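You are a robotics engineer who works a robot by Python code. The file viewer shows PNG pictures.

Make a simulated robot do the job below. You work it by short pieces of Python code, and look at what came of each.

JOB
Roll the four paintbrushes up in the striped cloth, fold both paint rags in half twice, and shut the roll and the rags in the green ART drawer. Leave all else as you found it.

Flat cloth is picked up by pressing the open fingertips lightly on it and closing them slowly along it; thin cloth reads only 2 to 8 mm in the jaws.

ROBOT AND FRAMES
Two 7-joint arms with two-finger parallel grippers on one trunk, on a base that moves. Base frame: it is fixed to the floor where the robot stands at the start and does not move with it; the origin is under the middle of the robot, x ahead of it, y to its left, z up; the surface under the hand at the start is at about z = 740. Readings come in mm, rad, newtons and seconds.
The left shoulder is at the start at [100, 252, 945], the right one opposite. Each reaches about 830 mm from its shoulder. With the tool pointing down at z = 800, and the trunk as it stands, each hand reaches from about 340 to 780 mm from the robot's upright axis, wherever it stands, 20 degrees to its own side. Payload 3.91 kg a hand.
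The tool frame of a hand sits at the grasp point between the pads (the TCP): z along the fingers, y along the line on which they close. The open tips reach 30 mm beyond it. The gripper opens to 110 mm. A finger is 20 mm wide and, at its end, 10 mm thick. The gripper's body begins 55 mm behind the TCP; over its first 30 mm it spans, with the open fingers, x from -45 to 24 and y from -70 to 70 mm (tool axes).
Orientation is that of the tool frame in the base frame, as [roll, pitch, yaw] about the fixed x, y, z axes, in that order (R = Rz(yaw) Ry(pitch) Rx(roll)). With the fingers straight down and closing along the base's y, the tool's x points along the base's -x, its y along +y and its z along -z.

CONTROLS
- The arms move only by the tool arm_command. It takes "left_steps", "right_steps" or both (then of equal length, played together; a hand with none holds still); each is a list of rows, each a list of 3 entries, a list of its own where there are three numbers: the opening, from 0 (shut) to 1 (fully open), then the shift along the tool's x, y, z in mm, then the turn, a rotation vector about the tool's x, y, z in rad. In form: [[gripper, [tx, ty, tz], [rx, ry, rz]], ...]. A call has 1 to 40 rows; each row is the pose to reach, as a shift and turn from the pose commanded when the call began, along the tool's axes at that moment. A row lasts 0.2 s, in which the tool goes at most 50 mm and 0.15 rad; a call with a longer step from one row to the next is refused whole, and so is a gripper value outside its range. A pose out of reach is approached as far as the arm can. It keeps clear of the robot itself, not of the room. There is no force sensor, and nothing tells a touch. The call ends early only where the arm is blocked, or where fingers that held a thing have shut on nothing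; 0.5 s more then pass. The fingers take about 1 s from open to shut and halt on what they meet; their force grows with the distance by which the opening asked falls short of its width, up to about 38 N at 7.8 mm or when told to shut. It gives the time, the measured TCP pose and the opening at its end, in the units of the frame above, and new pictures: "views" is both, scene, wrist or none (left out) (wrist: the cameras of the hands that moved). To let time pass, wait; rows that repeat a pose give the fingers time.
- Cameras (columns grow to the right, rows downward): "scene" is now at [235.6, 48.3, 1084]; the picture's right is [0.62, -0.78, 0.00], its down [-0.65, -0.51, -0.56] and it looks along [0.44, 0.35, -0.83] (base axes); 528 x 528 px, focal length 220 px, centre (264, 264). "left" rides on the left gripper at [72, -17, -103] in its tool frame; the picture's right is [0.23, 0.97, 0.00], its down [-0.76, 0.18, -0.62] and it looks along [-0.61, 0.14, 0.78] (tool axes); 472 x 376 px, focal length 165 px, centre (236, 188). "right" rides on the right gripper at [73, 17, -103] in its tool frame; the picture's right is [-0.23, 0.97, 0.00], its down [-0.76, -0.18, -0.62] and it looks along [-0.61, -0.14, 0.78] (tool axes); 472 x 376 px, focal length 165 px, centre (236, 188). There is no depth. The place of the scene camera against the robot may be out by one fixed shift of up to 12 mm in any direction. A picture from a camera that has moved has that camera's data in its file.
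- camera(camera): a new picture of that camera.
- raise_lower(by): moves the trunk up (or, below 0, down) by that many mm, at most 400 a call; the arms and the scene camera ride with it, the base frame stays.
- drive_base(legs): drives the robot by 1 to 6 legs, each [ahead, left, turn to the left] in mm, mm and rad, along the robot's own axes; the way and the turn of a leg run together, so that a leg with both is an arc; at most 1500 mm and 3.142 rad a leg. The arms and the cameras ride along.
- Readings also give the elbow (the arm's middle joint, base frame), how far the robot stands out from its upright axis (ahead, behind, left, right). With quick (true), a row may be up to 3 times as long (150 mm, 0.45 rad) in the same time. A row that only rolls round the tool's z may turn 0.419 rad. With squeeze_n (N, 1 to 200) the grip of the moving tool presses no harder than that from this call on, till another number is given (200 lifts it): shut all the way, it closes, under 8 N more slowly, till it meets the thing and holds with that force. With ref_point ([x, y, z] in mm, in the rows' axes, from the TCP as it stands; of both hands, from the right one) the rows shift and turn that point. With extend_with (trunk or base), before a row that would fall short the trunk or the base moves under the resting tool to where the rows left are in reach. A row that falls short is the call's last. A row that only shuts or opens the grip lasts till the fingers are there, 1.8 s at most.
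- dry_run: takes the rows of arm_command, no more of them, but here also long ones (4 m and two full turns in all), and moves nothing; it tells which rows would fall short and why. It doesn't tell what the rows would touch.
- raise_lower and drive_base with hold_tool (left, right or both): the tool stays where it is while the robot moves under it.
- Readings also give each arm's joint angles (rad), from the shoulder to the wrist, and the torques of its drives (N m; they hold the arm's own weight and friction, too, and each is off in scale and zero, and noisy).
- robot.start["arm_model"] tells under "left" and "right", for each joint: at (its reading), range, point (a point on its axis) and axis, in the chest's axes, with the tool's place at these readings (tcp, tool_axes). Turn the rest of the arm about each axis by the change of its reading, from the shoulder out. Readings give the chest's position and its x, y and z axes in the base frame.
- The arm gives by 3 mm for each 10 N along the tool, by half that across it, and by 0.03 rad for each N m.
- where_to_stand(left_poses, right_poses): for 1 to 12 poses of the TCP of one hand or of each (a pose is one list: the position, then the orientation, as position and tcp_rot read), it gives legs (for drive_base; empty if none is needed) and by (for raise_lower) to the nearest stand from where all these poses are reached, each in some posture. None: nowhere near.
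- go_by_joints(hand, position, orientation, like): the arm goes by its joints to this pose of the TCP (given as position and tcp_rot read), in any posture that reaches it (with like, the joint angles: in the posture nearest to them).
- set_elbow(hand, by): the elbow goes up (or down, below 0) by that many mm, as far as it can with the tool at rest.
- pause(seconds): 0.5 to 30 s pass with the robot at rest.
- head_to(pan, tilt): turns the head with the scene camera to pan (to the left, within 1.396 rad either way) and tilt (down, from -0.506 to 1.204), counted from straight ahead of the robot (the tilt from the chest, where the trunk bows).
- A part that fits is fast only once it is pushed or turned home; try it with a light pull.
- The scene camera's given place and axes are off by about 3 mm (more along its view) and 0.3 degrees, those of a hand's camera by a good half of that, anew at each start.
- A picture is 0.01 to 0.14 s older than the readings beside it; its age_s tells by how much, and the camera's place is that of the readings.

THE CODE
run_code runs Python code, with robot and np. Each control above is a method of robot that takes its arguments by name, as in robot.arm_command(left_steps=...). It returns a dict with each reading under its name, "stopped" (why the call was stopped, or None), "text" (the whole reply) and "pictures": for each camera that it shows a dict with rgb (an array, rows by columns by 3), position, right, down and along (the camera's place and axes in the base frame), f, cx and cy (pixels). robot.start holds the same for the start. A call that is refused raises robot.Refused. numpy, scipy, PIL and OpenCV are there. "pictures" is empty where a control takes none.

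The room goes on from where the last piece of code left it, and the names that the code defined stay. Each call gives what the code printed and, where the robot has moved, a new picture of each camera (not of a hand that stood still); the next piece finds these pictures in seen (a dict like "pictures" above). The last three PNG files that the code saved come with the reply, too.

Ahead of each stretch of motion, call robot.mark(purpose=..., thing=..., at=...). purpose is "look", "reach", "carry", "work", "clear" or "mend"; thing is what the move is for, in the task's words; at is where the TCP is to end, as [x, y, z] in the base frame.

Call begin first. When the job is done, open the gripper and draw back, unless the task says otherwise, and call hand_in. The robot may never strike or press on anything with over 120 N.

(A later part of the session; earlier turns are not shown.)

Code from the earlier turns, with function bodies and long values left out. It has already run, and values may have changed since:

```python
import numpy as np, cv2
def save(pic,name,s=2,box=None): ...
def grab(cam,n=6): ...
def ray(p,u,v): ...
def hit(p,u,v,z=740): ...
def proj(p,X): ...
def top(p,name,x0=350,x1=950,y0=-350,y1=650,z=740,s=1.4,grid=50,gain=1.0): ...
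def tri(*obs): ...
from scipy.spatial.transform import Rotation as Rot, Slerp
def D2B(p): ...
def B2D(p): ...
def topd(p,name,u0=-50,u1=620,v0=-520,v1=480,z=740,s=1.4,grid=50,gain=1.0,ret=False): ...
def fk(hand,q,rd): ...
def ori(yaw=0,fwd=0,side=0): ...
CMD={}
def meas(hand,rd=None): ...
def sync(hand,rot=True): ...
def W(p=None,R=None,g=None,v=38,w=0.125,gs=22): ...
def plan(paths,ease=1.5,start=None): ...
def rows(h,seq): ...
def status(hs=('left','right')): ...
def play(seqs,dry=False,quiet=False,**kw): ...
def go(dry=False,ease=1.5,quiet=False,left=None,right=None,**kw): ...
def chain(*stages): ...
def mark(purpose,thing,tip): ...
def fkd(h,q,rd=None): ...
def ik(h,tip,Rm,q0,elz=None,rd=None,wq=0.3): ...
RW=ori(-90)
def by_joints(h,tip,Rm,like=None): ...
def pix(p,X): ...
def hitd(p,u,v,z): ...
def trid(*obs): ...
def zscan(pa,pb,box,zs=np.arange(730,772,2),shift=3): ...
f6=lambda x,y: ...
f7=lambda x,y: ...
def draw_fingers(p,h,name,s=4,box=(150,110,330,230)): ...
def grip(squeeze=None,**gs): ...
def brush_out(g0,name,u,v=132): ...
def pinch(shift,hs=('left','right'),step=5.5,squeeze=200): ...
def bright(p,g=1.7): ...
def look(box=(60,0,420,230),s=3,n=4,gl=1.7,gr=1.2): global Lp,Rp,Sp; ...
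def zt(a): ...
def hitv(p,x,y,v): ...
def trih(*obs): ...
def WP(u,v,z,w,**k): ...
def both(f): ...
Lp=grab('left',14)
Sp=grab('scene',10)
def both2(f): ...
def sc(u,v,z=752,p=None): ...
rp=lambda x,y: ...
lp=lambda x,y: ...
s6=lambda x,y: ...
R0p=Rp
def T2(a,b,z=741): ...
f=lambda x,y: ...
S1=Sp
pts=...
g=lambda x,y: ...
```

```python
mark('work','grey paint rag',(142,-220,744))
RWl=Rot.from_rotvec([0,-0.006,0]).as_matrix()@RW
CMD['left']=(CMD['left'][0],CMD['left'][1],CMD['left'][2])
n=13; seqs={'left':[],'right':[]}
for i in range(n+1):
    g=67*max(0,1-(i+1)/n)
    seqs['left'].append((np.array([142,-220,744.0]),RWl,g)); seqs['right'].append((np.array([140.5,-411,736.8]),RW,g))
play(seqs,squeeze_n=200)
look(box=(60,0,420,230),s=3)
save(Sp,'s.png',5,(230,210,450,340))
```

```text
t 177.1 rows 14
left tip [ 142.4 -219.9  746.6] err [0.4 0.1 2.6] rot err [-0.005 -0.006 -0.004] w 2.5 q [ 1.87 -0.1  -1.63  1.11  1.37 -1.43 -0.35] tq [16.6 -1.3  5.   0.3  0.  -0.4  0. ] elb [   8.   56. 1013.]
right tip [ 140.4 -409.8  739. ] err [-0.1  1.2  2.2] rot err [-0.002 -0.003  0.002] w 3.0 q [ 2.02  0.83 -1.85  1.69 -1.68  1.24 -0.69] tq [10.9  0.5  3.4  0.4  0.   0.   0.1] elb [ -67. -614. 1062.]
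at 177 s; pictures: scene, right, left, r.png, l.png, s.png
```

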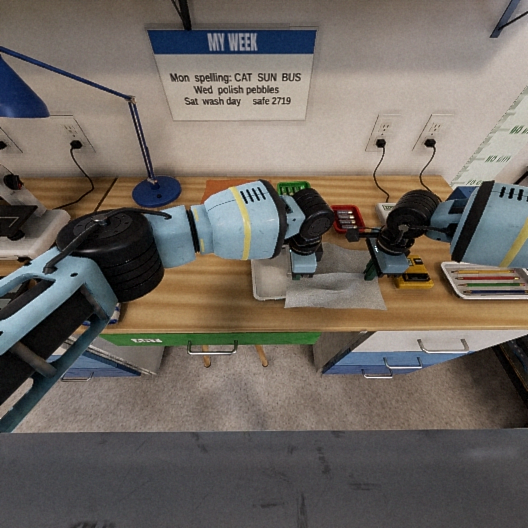

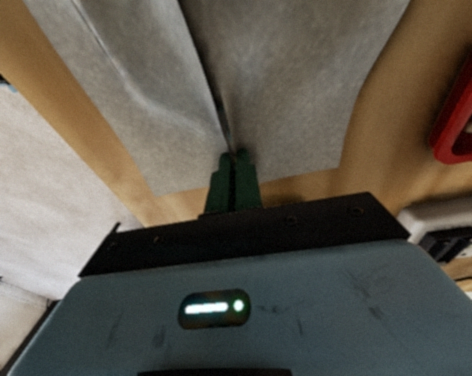

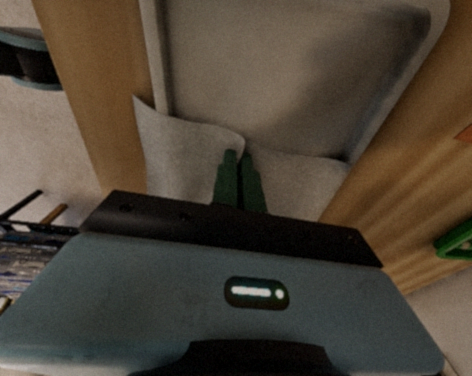

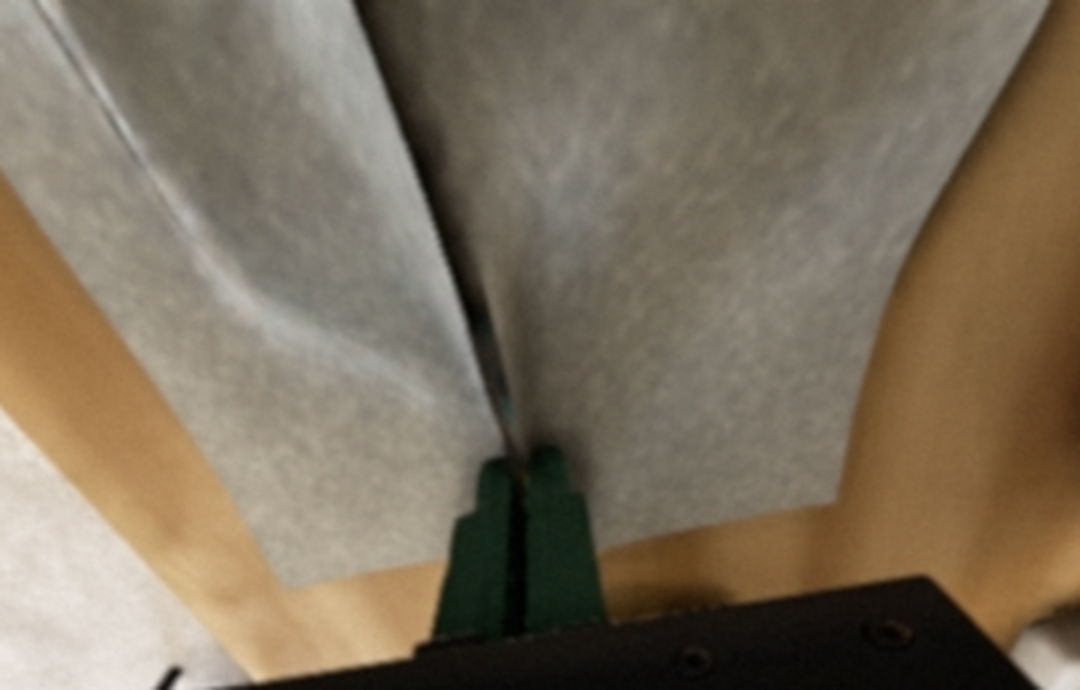

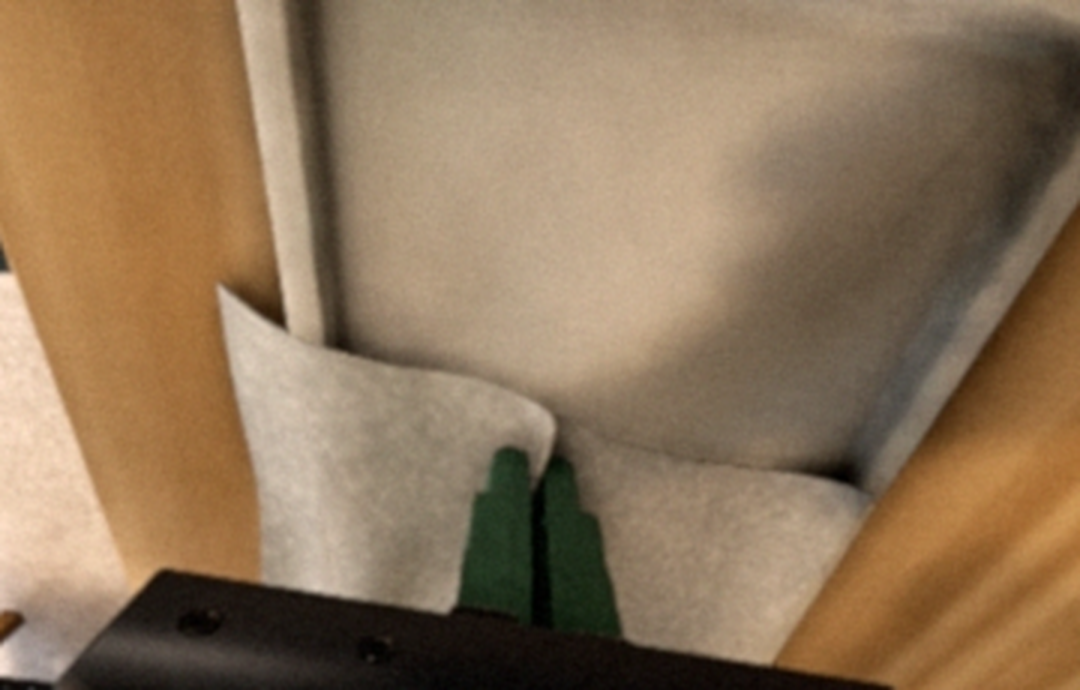

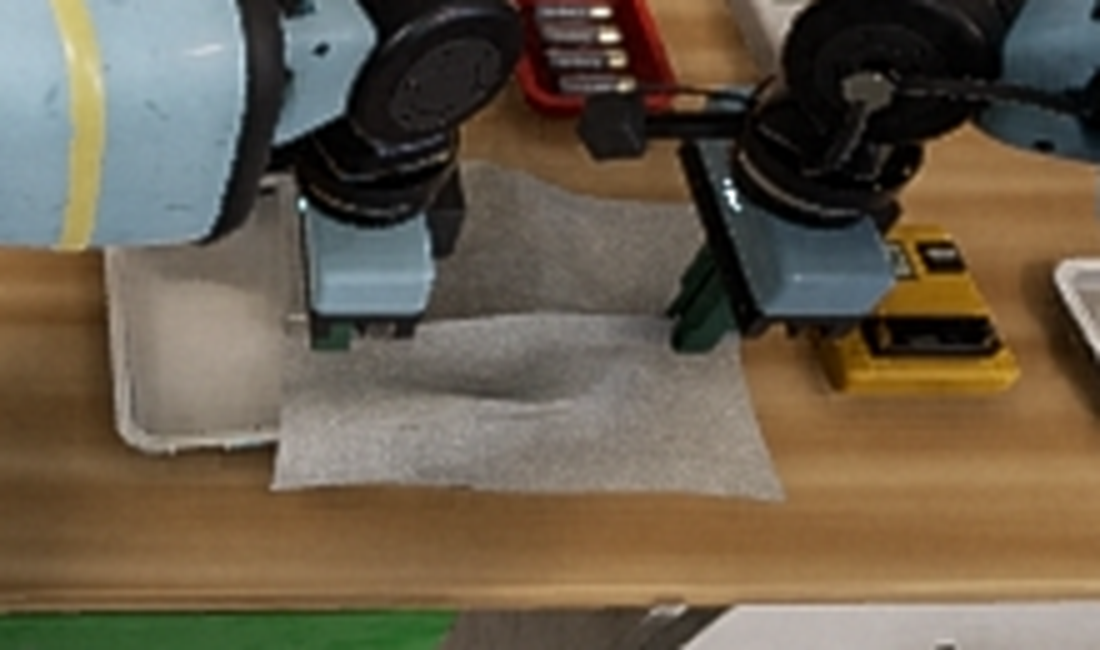

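```python
mark('work','grey paint rag',(240,146,862))
def two(u,vc,z,fwd=0,sp=193,g=None,dzl=3.5,dul=1.5,**k):
    R_=ori(-90,fwd)
    return W((u+dul,vc+sp/2,z+dzl),R_,g,**k),W((u,vc-sp/2,z),R_,g,**k)
def go2(ws,**kw): return go(left=[w[0] for w in ws],right=[w[1] for w in ws],**kw)
ws=[two(140.5,-315.5,790,sp=191,dzl=6,v=16),two(141,-312,862,v=22)]
go2(ws)
look(box=(0,0,472,260),s=2.3)
save(Sp,'s.png',5,(230,180,450,340))
```

```text
t 179.4 rows 9
left tip [ 143.1 -214.7  865.8] err [0.6 0.8 0.3] rot err [-0.005 -0.001 -0.003] w 2.5 q [ 2.04 -0.06 -1.5   1.2   1.49 -1.61 -0.32] tq [19.6 -0.7  7.1 -0.4 -0.2 -0.3  0. ] elb [  20.   69. 1074.]
right tip [ 140.8 -407.4  862.5] err [-0.2  1.1  0.5] rot err [-0.002 -0.004 -0.   ] w 3.0 q [ 2.22  0.88 -1.76  1.78 -1.52  1.46 -0.69] tq [12.8 -0.4  4.2 -0.8  0.1  0.1 -0.1] elb [ -77. -624. 1114.]
at 182 s; pictures: scene, right, left, r.png, l.png, s.png
```

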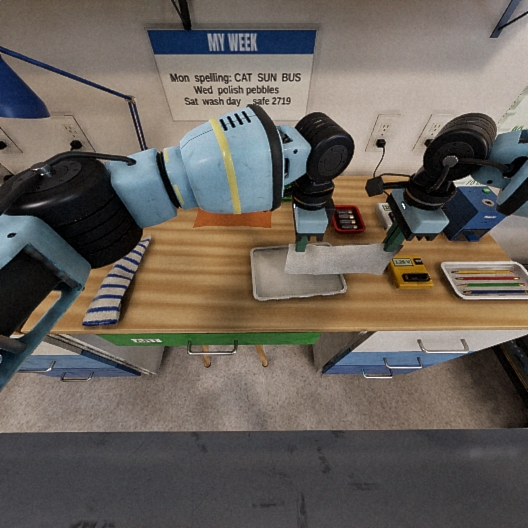

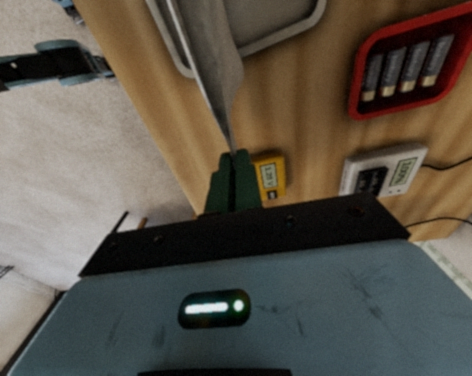

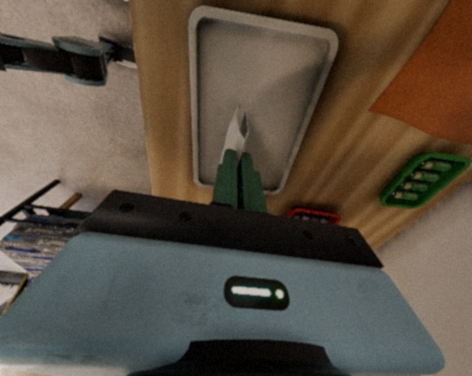

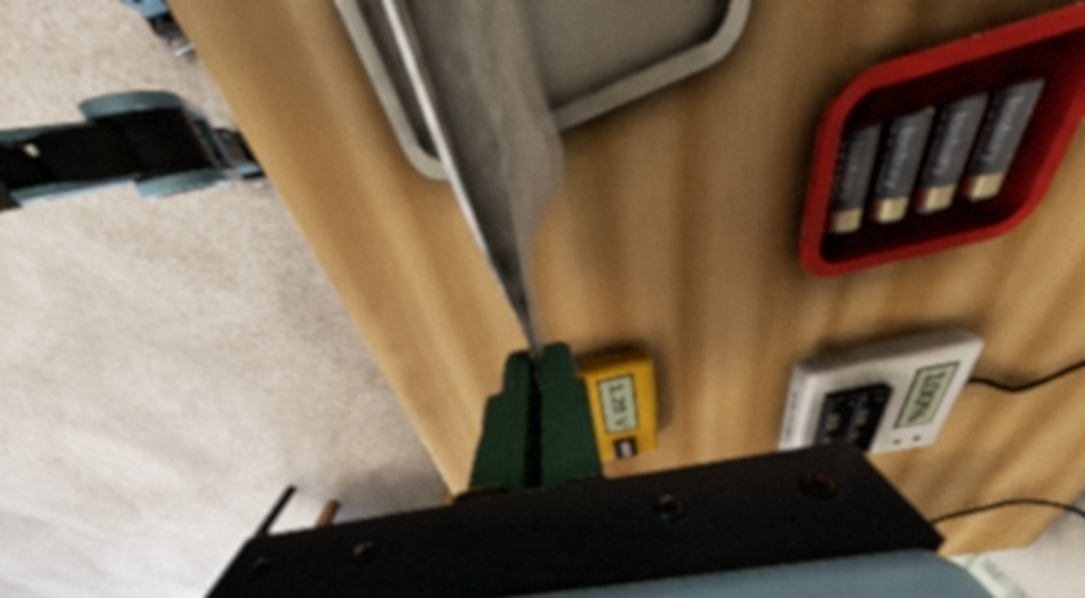

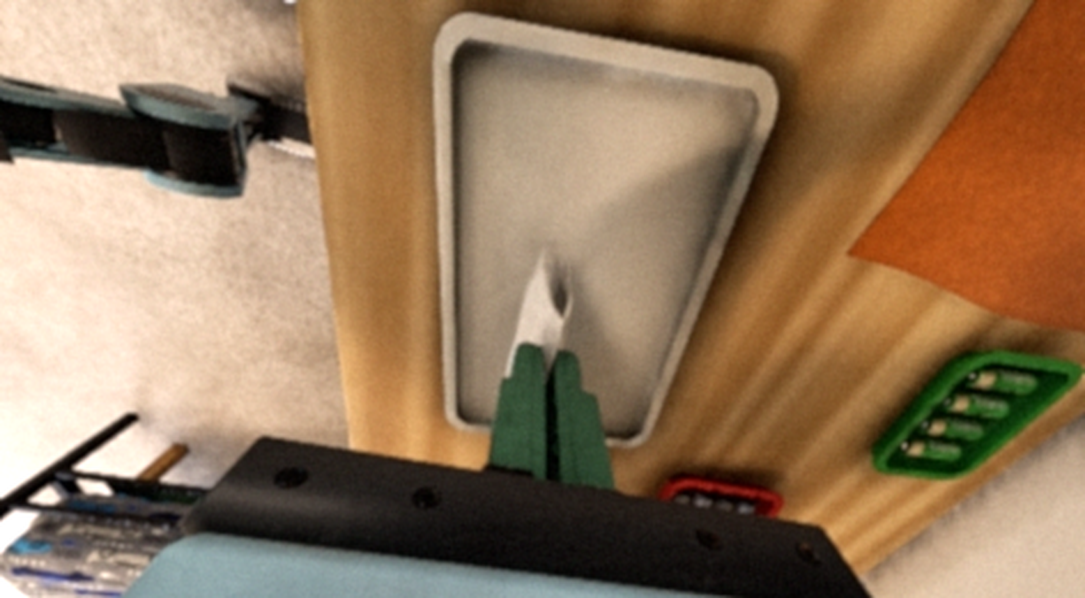

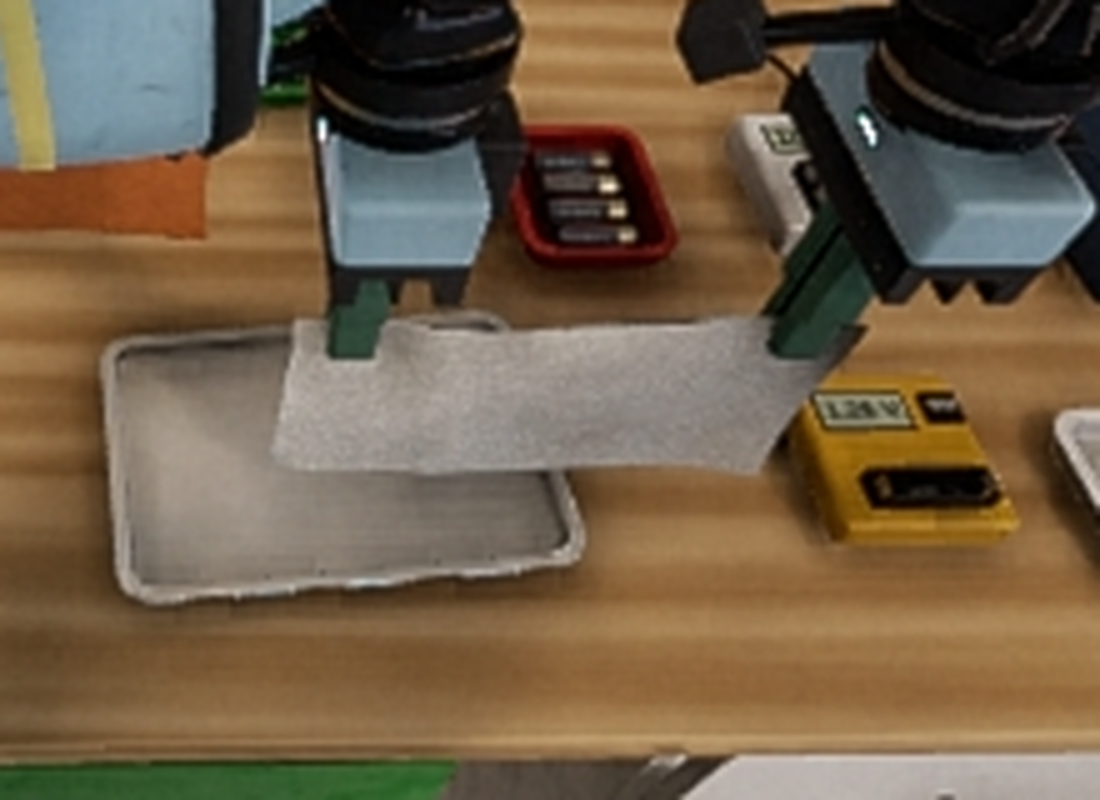

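```python
mark('work','grey paint rag',(108,146,753))
ws=[two(165,-240,875,v=30),two(235,-60,872,v=36),two(258,35,864,5,v=28),two(250,50,854,8,v=18),two(224,50,840,14,v=16),two(190,50,815,24,v=18),two(150,50,780,36,v=18),two(108,50,750.5,45,v=16)]
go2(ws,dry=True)
```

```text
26 rows; right hand would fall short: row 12, 13 (row 12: the arm would meet the robot's body; short by 8.0 mm and 0.0 rad; another posture of the arm reaches the last pose; with extend_with the robot looks for a place from which the rows are in reach)
at 182 s; pictures: scene
```

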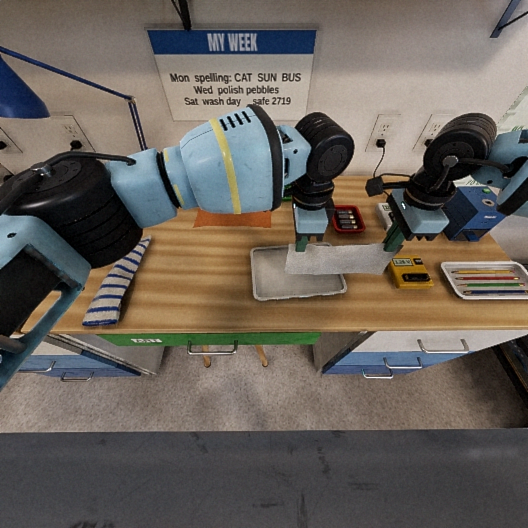

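```python
ws=[two(160,-240,875,v=30),two(212,-60,872,7,v=36),two(238,35,864,13,v=28),two(232,50,854,15,v=18),two(206,50,840,19,v=16),two(172,50,815,27,v=18),two(132,50,780,37,v=18),two(90,50,750.5,45,v=16)]
r_=go2(ws,dry=True)
if 'every row' in r_['text']:
    go2(ws)
    look(box=(0,0,472,260),s=2.3)
    topd(Sp,'top.png',-20,320,-130,230,z=742,s=2.6)
```

```text
26 rows; every row is in reach
t 187.3 rows 26
left tip [ 91.5 146.9 754.9] err [-0.   0.4  0.9] rot err [-0.002  0.004  0.004] w 2.5 q [ 1.54  1.18 -1.66  2.34  0.17 -1.15 -0.04] tq [10.6  4.9  6.2  1.7 -0.6 -0.6  0. ] elb [-181.  415. 1008.]
right tip [ 90.1 -45.2 750.2] err [ 0.1  1.3 -0.3] rot err [-0.003  0.002 -0.   ] w 3.0 q [ 2.09 -0.2  -2.14  1.74 -2.4   1.44  0.66] tq [11.4  0.9  3.7 -0.5 -0.1  0.8 -0. ] elb [  10. -295. 1070.]
at 187 s; pictures: scene, right, left, r.png, l.png, top.png
```

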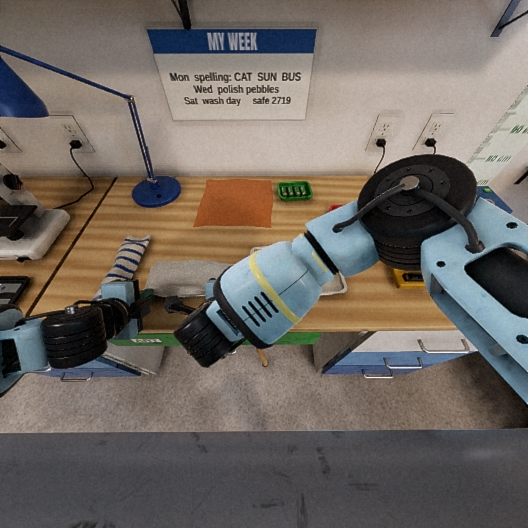

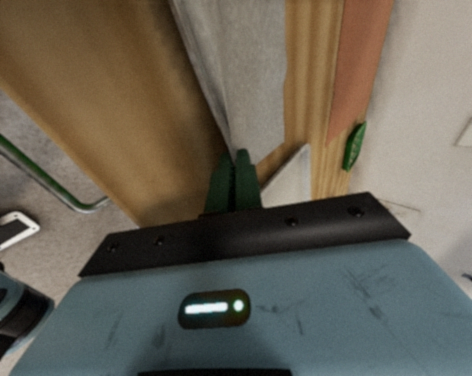

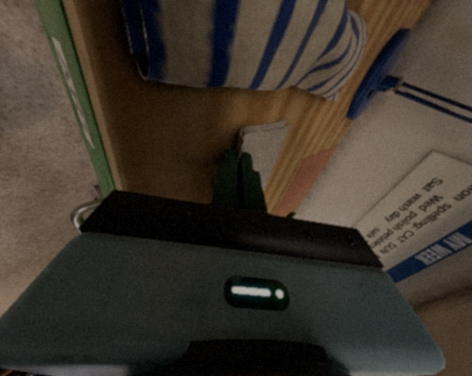

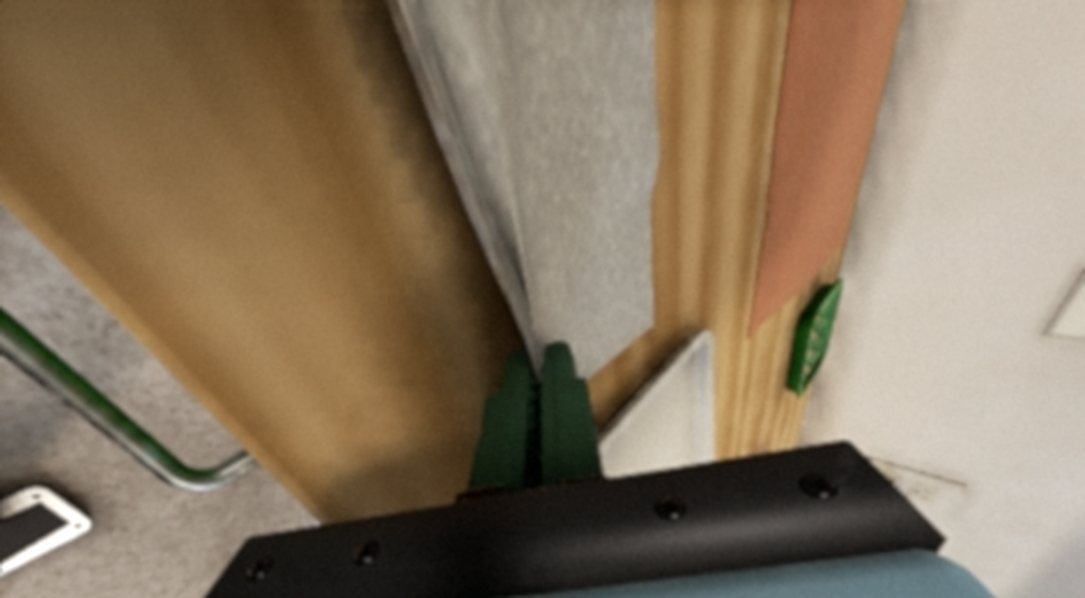

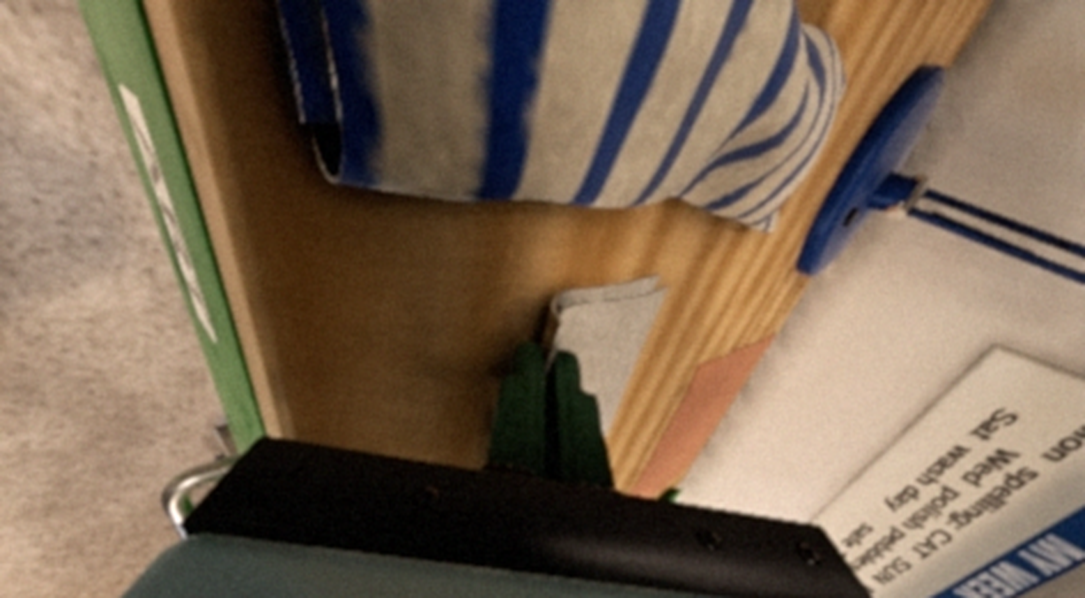

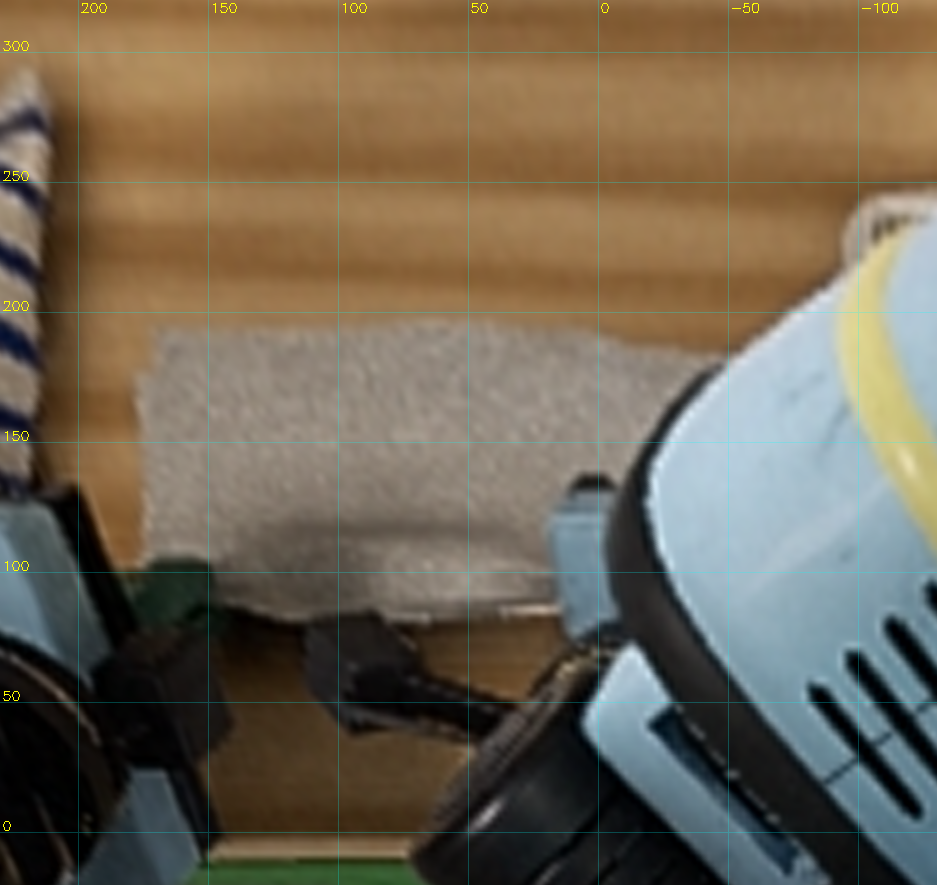

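```python
mark('clear','grey paint rag',(128,50,800))
grip(left=14,right=14) if False else None
ws=[two(88,50,754,45,g=14,gs=5),two(56,50,757,42,g=16,v=14),two(56,50,790,28,g=24,v=24)]
L=[w[0] for w in ws]+[W((100,105,815),ori(-45,8),50),W((130,50,800),ori(0),68)]
R=[w[1] for w in ws]+[W((95,-160,830),ori(-85,15),30),W((150,-260,850),ori(-70,10),30)]
r_=go(left=L,right=R,dry=True)
if 'every row' in r_['text']:
    go(left=L,right=R)
    look(box=(0,0,472,260),s=2.3)
    topd(Sp,'top.png',-20,320,-130,230,z=742,s=2.6)
```

```text
22 rows; every row is in reach
t 192.2 rows 22
left tip [129.7  50.7 799.5] err [-0.3  0.7 -0.5] rot err [-0.004 -0.003  0.002] w 67.0 q [ 1.8   0.69 -1.39  1.78  1.34 -1.6   1.07] tq [18.1  1.2  8.2  0.8  0.  -0.1  0. ] elb [ -45.  306. 1015.]
right tip [ 150.2 -259.4  850.1] err [0.2 0.6 0.1] rot err [ 0.     0.001 -0.004] w 30.8 q [ 2.28  0.54 -1.88  1.82 -1.64  1.28 -0.63] tq [13.2 -0.5  4.  -0.8 -0.1  0.   0. ] elb [ -14. -533. 1137.]
at 192 s; pictures: scene, right, left, r.png, l.png, top.png
```

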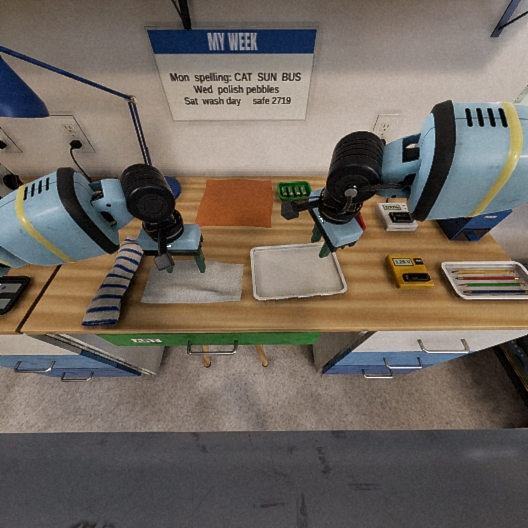

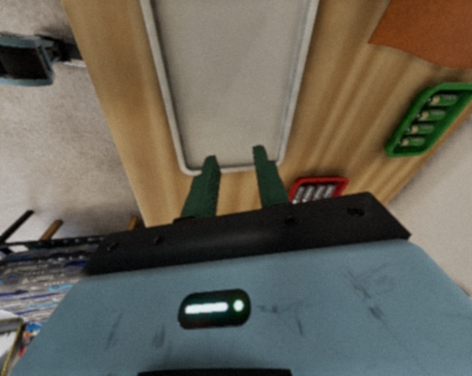

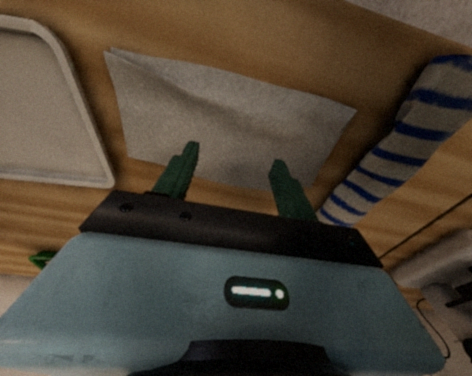

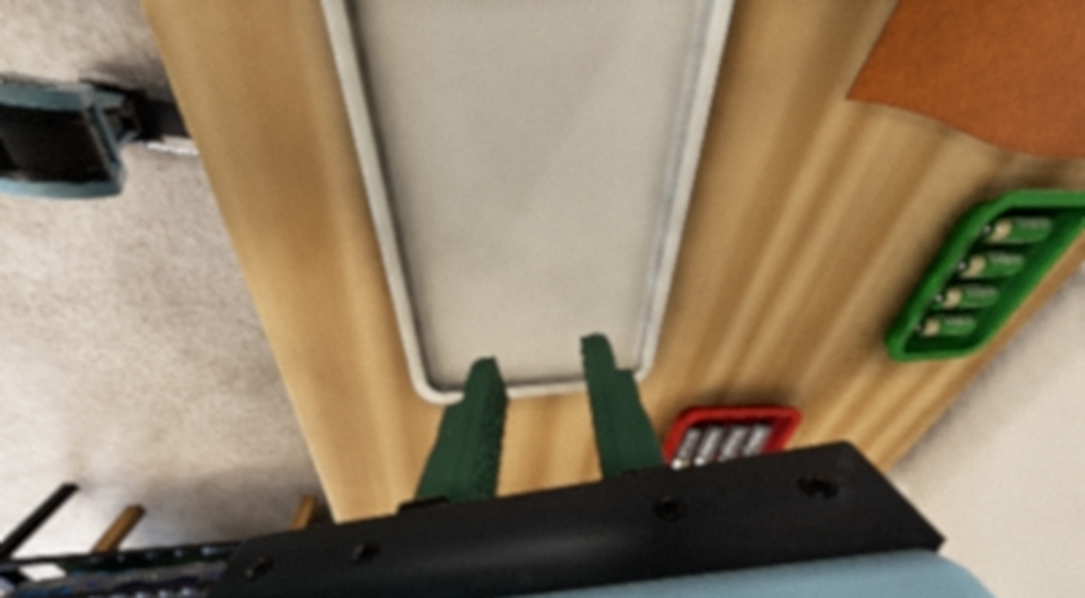

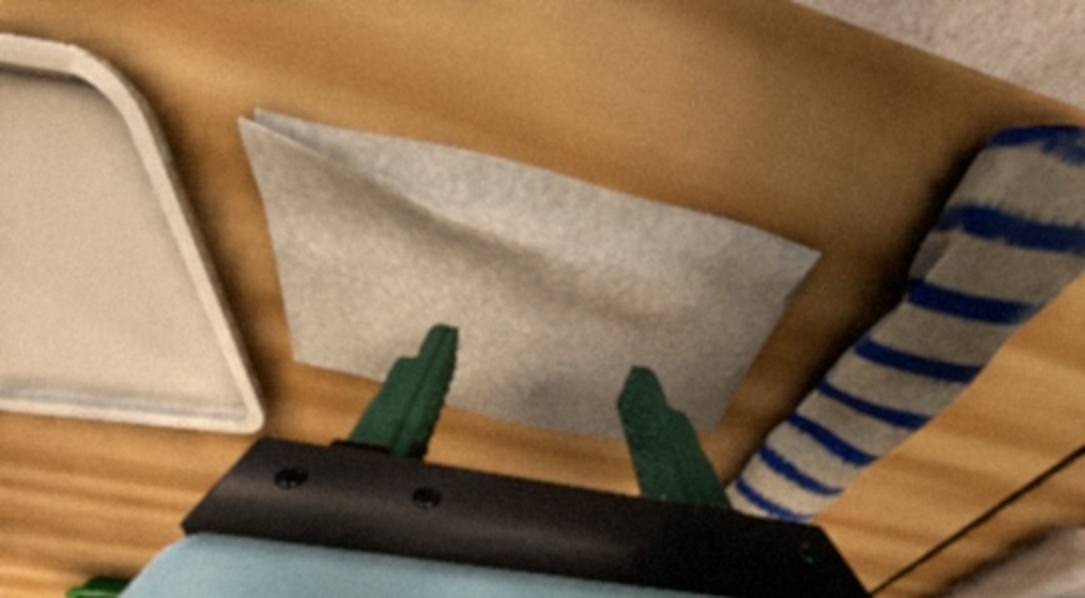

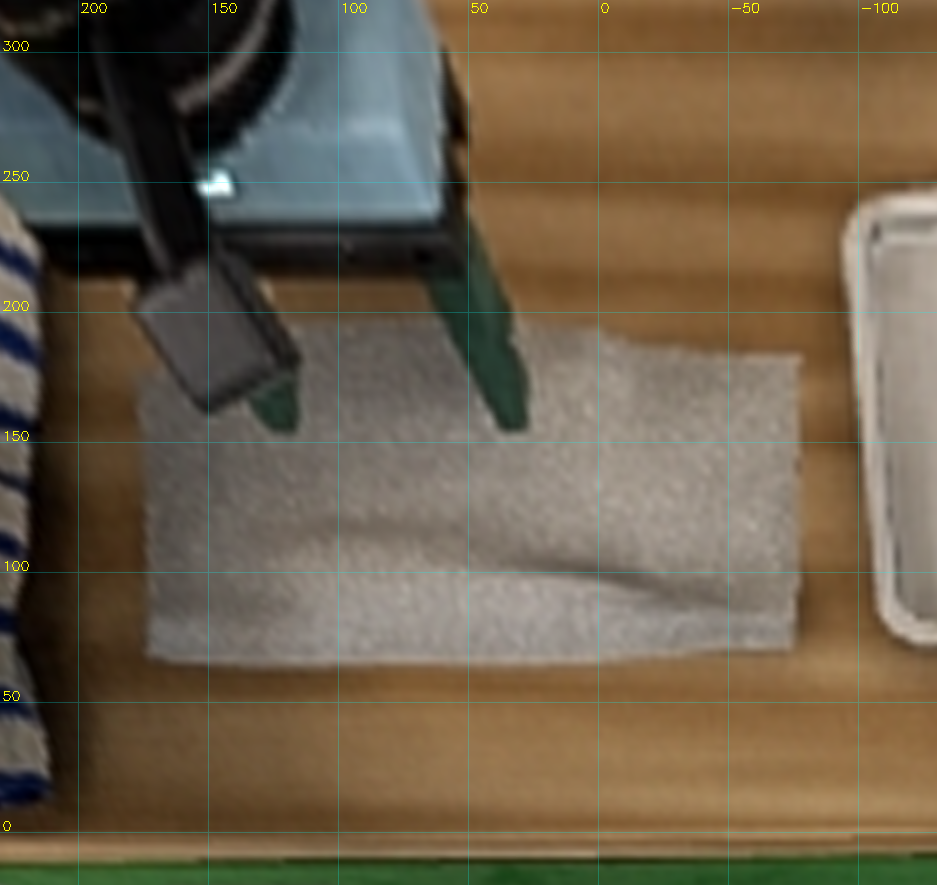

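```python
topd(bright(Lp,1.9),'topl.png',20,240,-110,210,z=744,s=3.4,grid=25)
save(bright(Lp,1.9),'l.png',6,(90,30,270,180))
```

```text
at 192 s; pictures: topl.png, l.png
```

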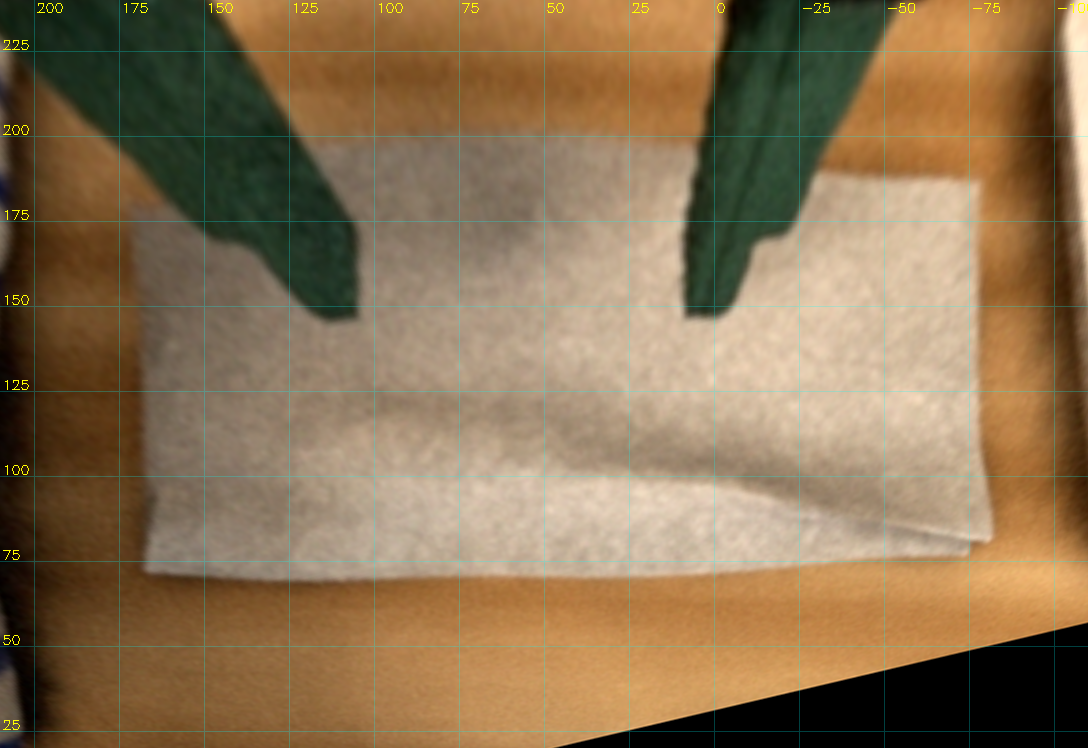

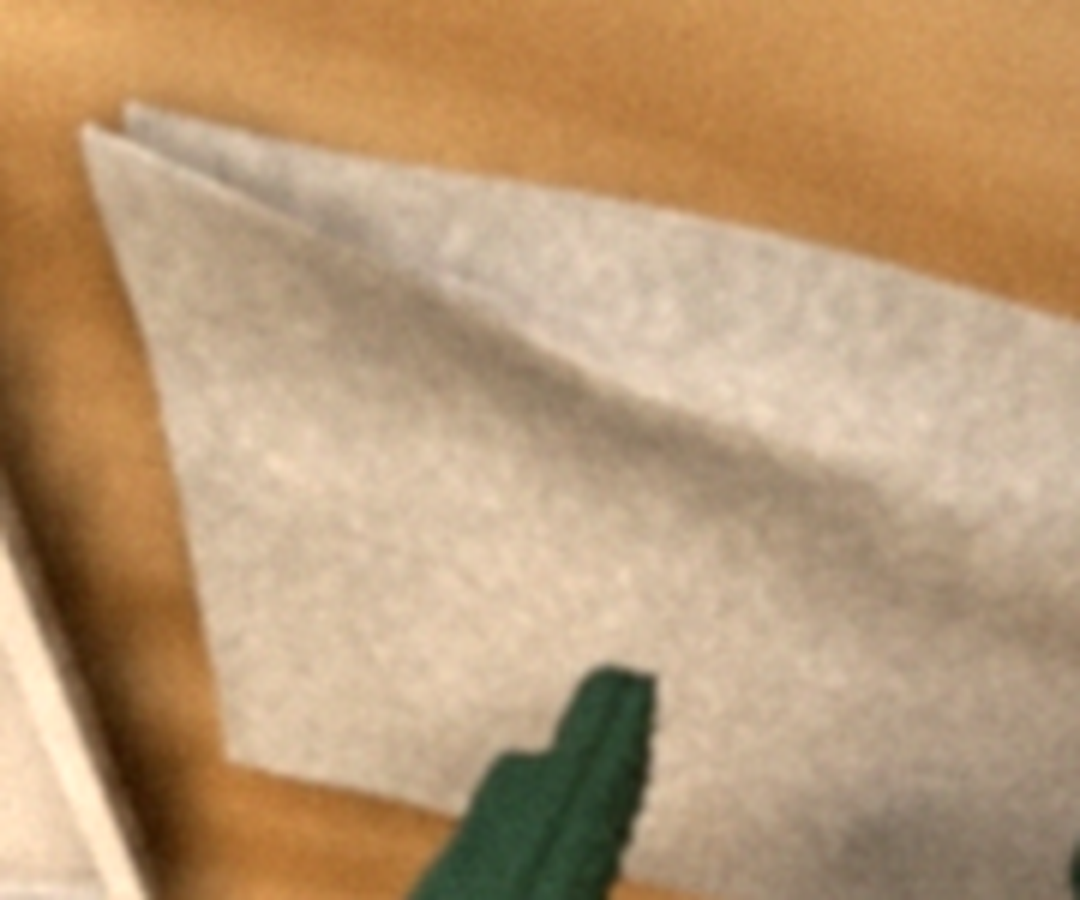

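```python
mark('reach','grey paint rag',(134,47,742))
go(left=[W((134,47,760),g=86,v=22),W((134,47,741),v=8)])
```

```text
t 193.7 rows 6
left tip [134.3  47.8 743.6] err [0.3 0.8 2.6] rot err [-0.004 -0.005  0.002] w 86.1 q [ 1.71  0.65 -1.42  1.7   1.25 -1.52  1.03] tq [14.6  0.1  6.3  0.4 -0.2  0.3  0. ] elb [-47. 297. 988.]
at 194 s; pictures: scene, left
```

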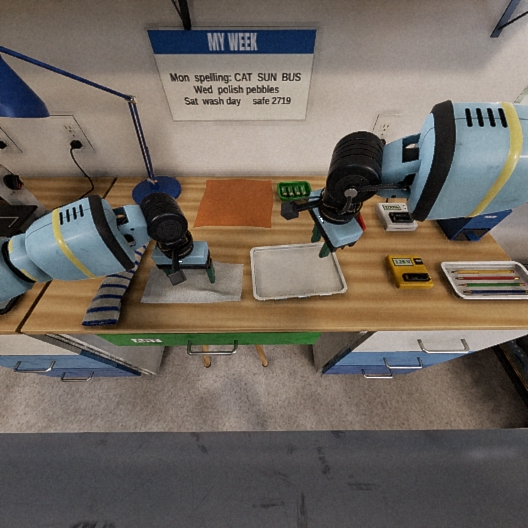

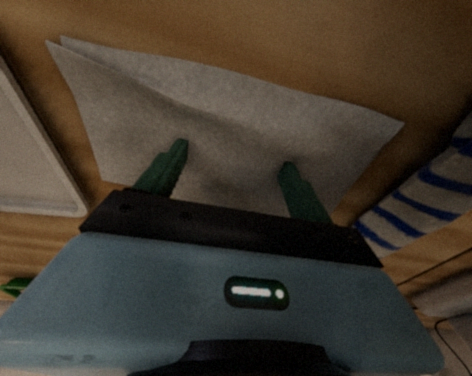

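```python
mark('work','grey paint rag',(134,47,741))
pinch({'left':[-1.5,0,0]},hs=('left',),step=6)
look(box=(0,0,472,260),s=2.3,gl=2.2)
topd(Sp,'top.png',-20,320,-130,230,z=742,s=2.6)
```

```text
t 200.5 rows 16
left tip [133.5  47.6 743.7] err [1.  0.6 2.7] rot err [-0.004 -0.002  0.002] w 3.4 q [ 1.71  0.65 -1.42  1.7   1.25 -1.52  1.04] tq [14.9  0.3  5.9  1.2  0.3  0.1  0.1] elb [-47. 297. 988.]
at 201 s; pictures: scene, left, r.png, l.png, top.png
```

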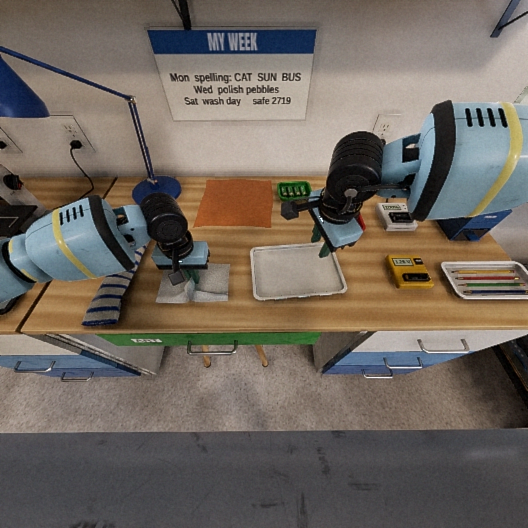

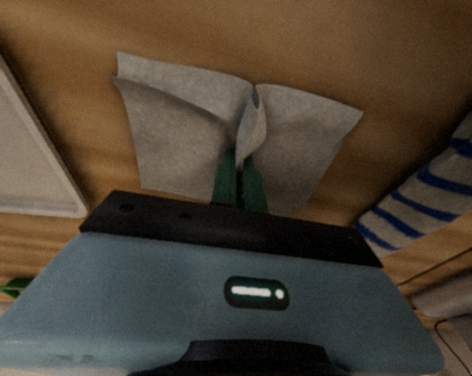

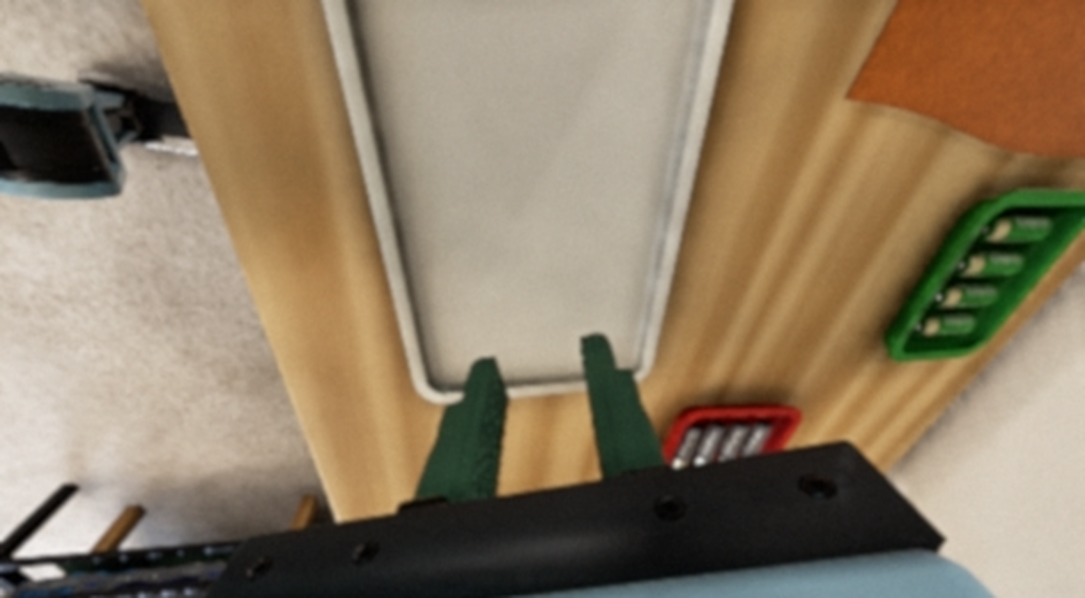

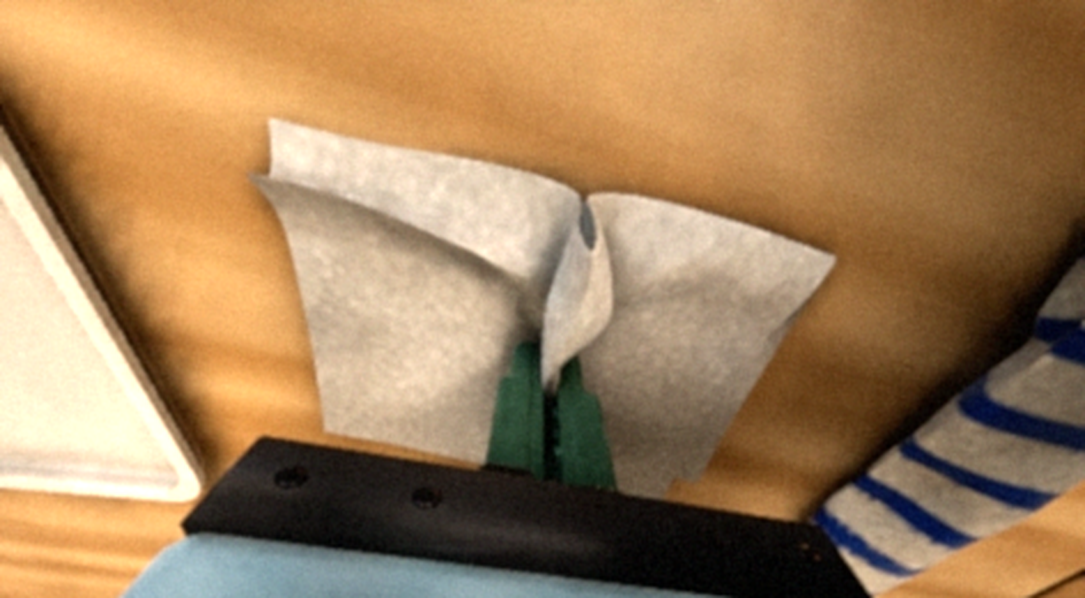

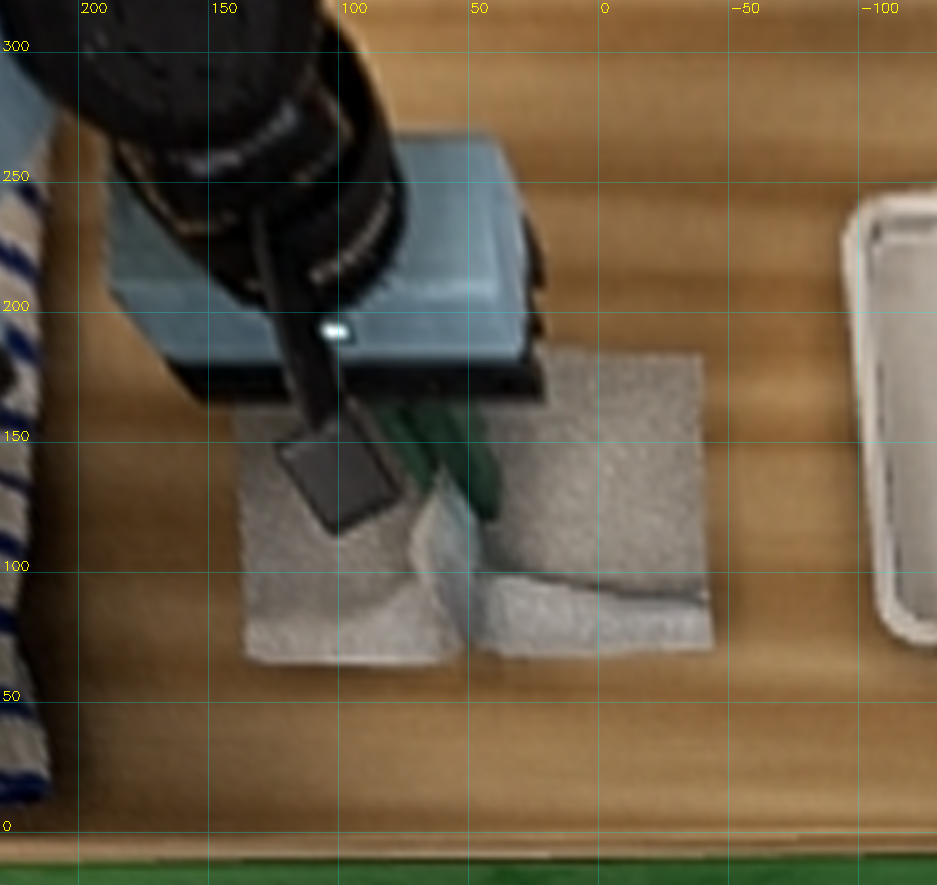

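```python
mark('work','grey paint rag',(135,45,850))
go(left=[W((133,47,790),v=14),W((135,45,852),v=18)])
look(box=(0,0,472,260),s=2.3,gl=2.0)
save(Sp,'s.png',7,(130,200,270,320))
```

```text
t 202.7 rows 9
left tip [135.   45.9 852.2] err [0.  0.9 0.2] rot err [-0.004 -0.     0.001] w 3.4 q [ 1.87  0.67 -1.32  1.78  1.42 -1.7   1.08] tq [17.8  0.6  7.9  0.7 -0.  -0.1  0.1] elb [ -36.  301. 1035.]
at 204 s; pictures: scene, left, r.png, l.png, s.png
```

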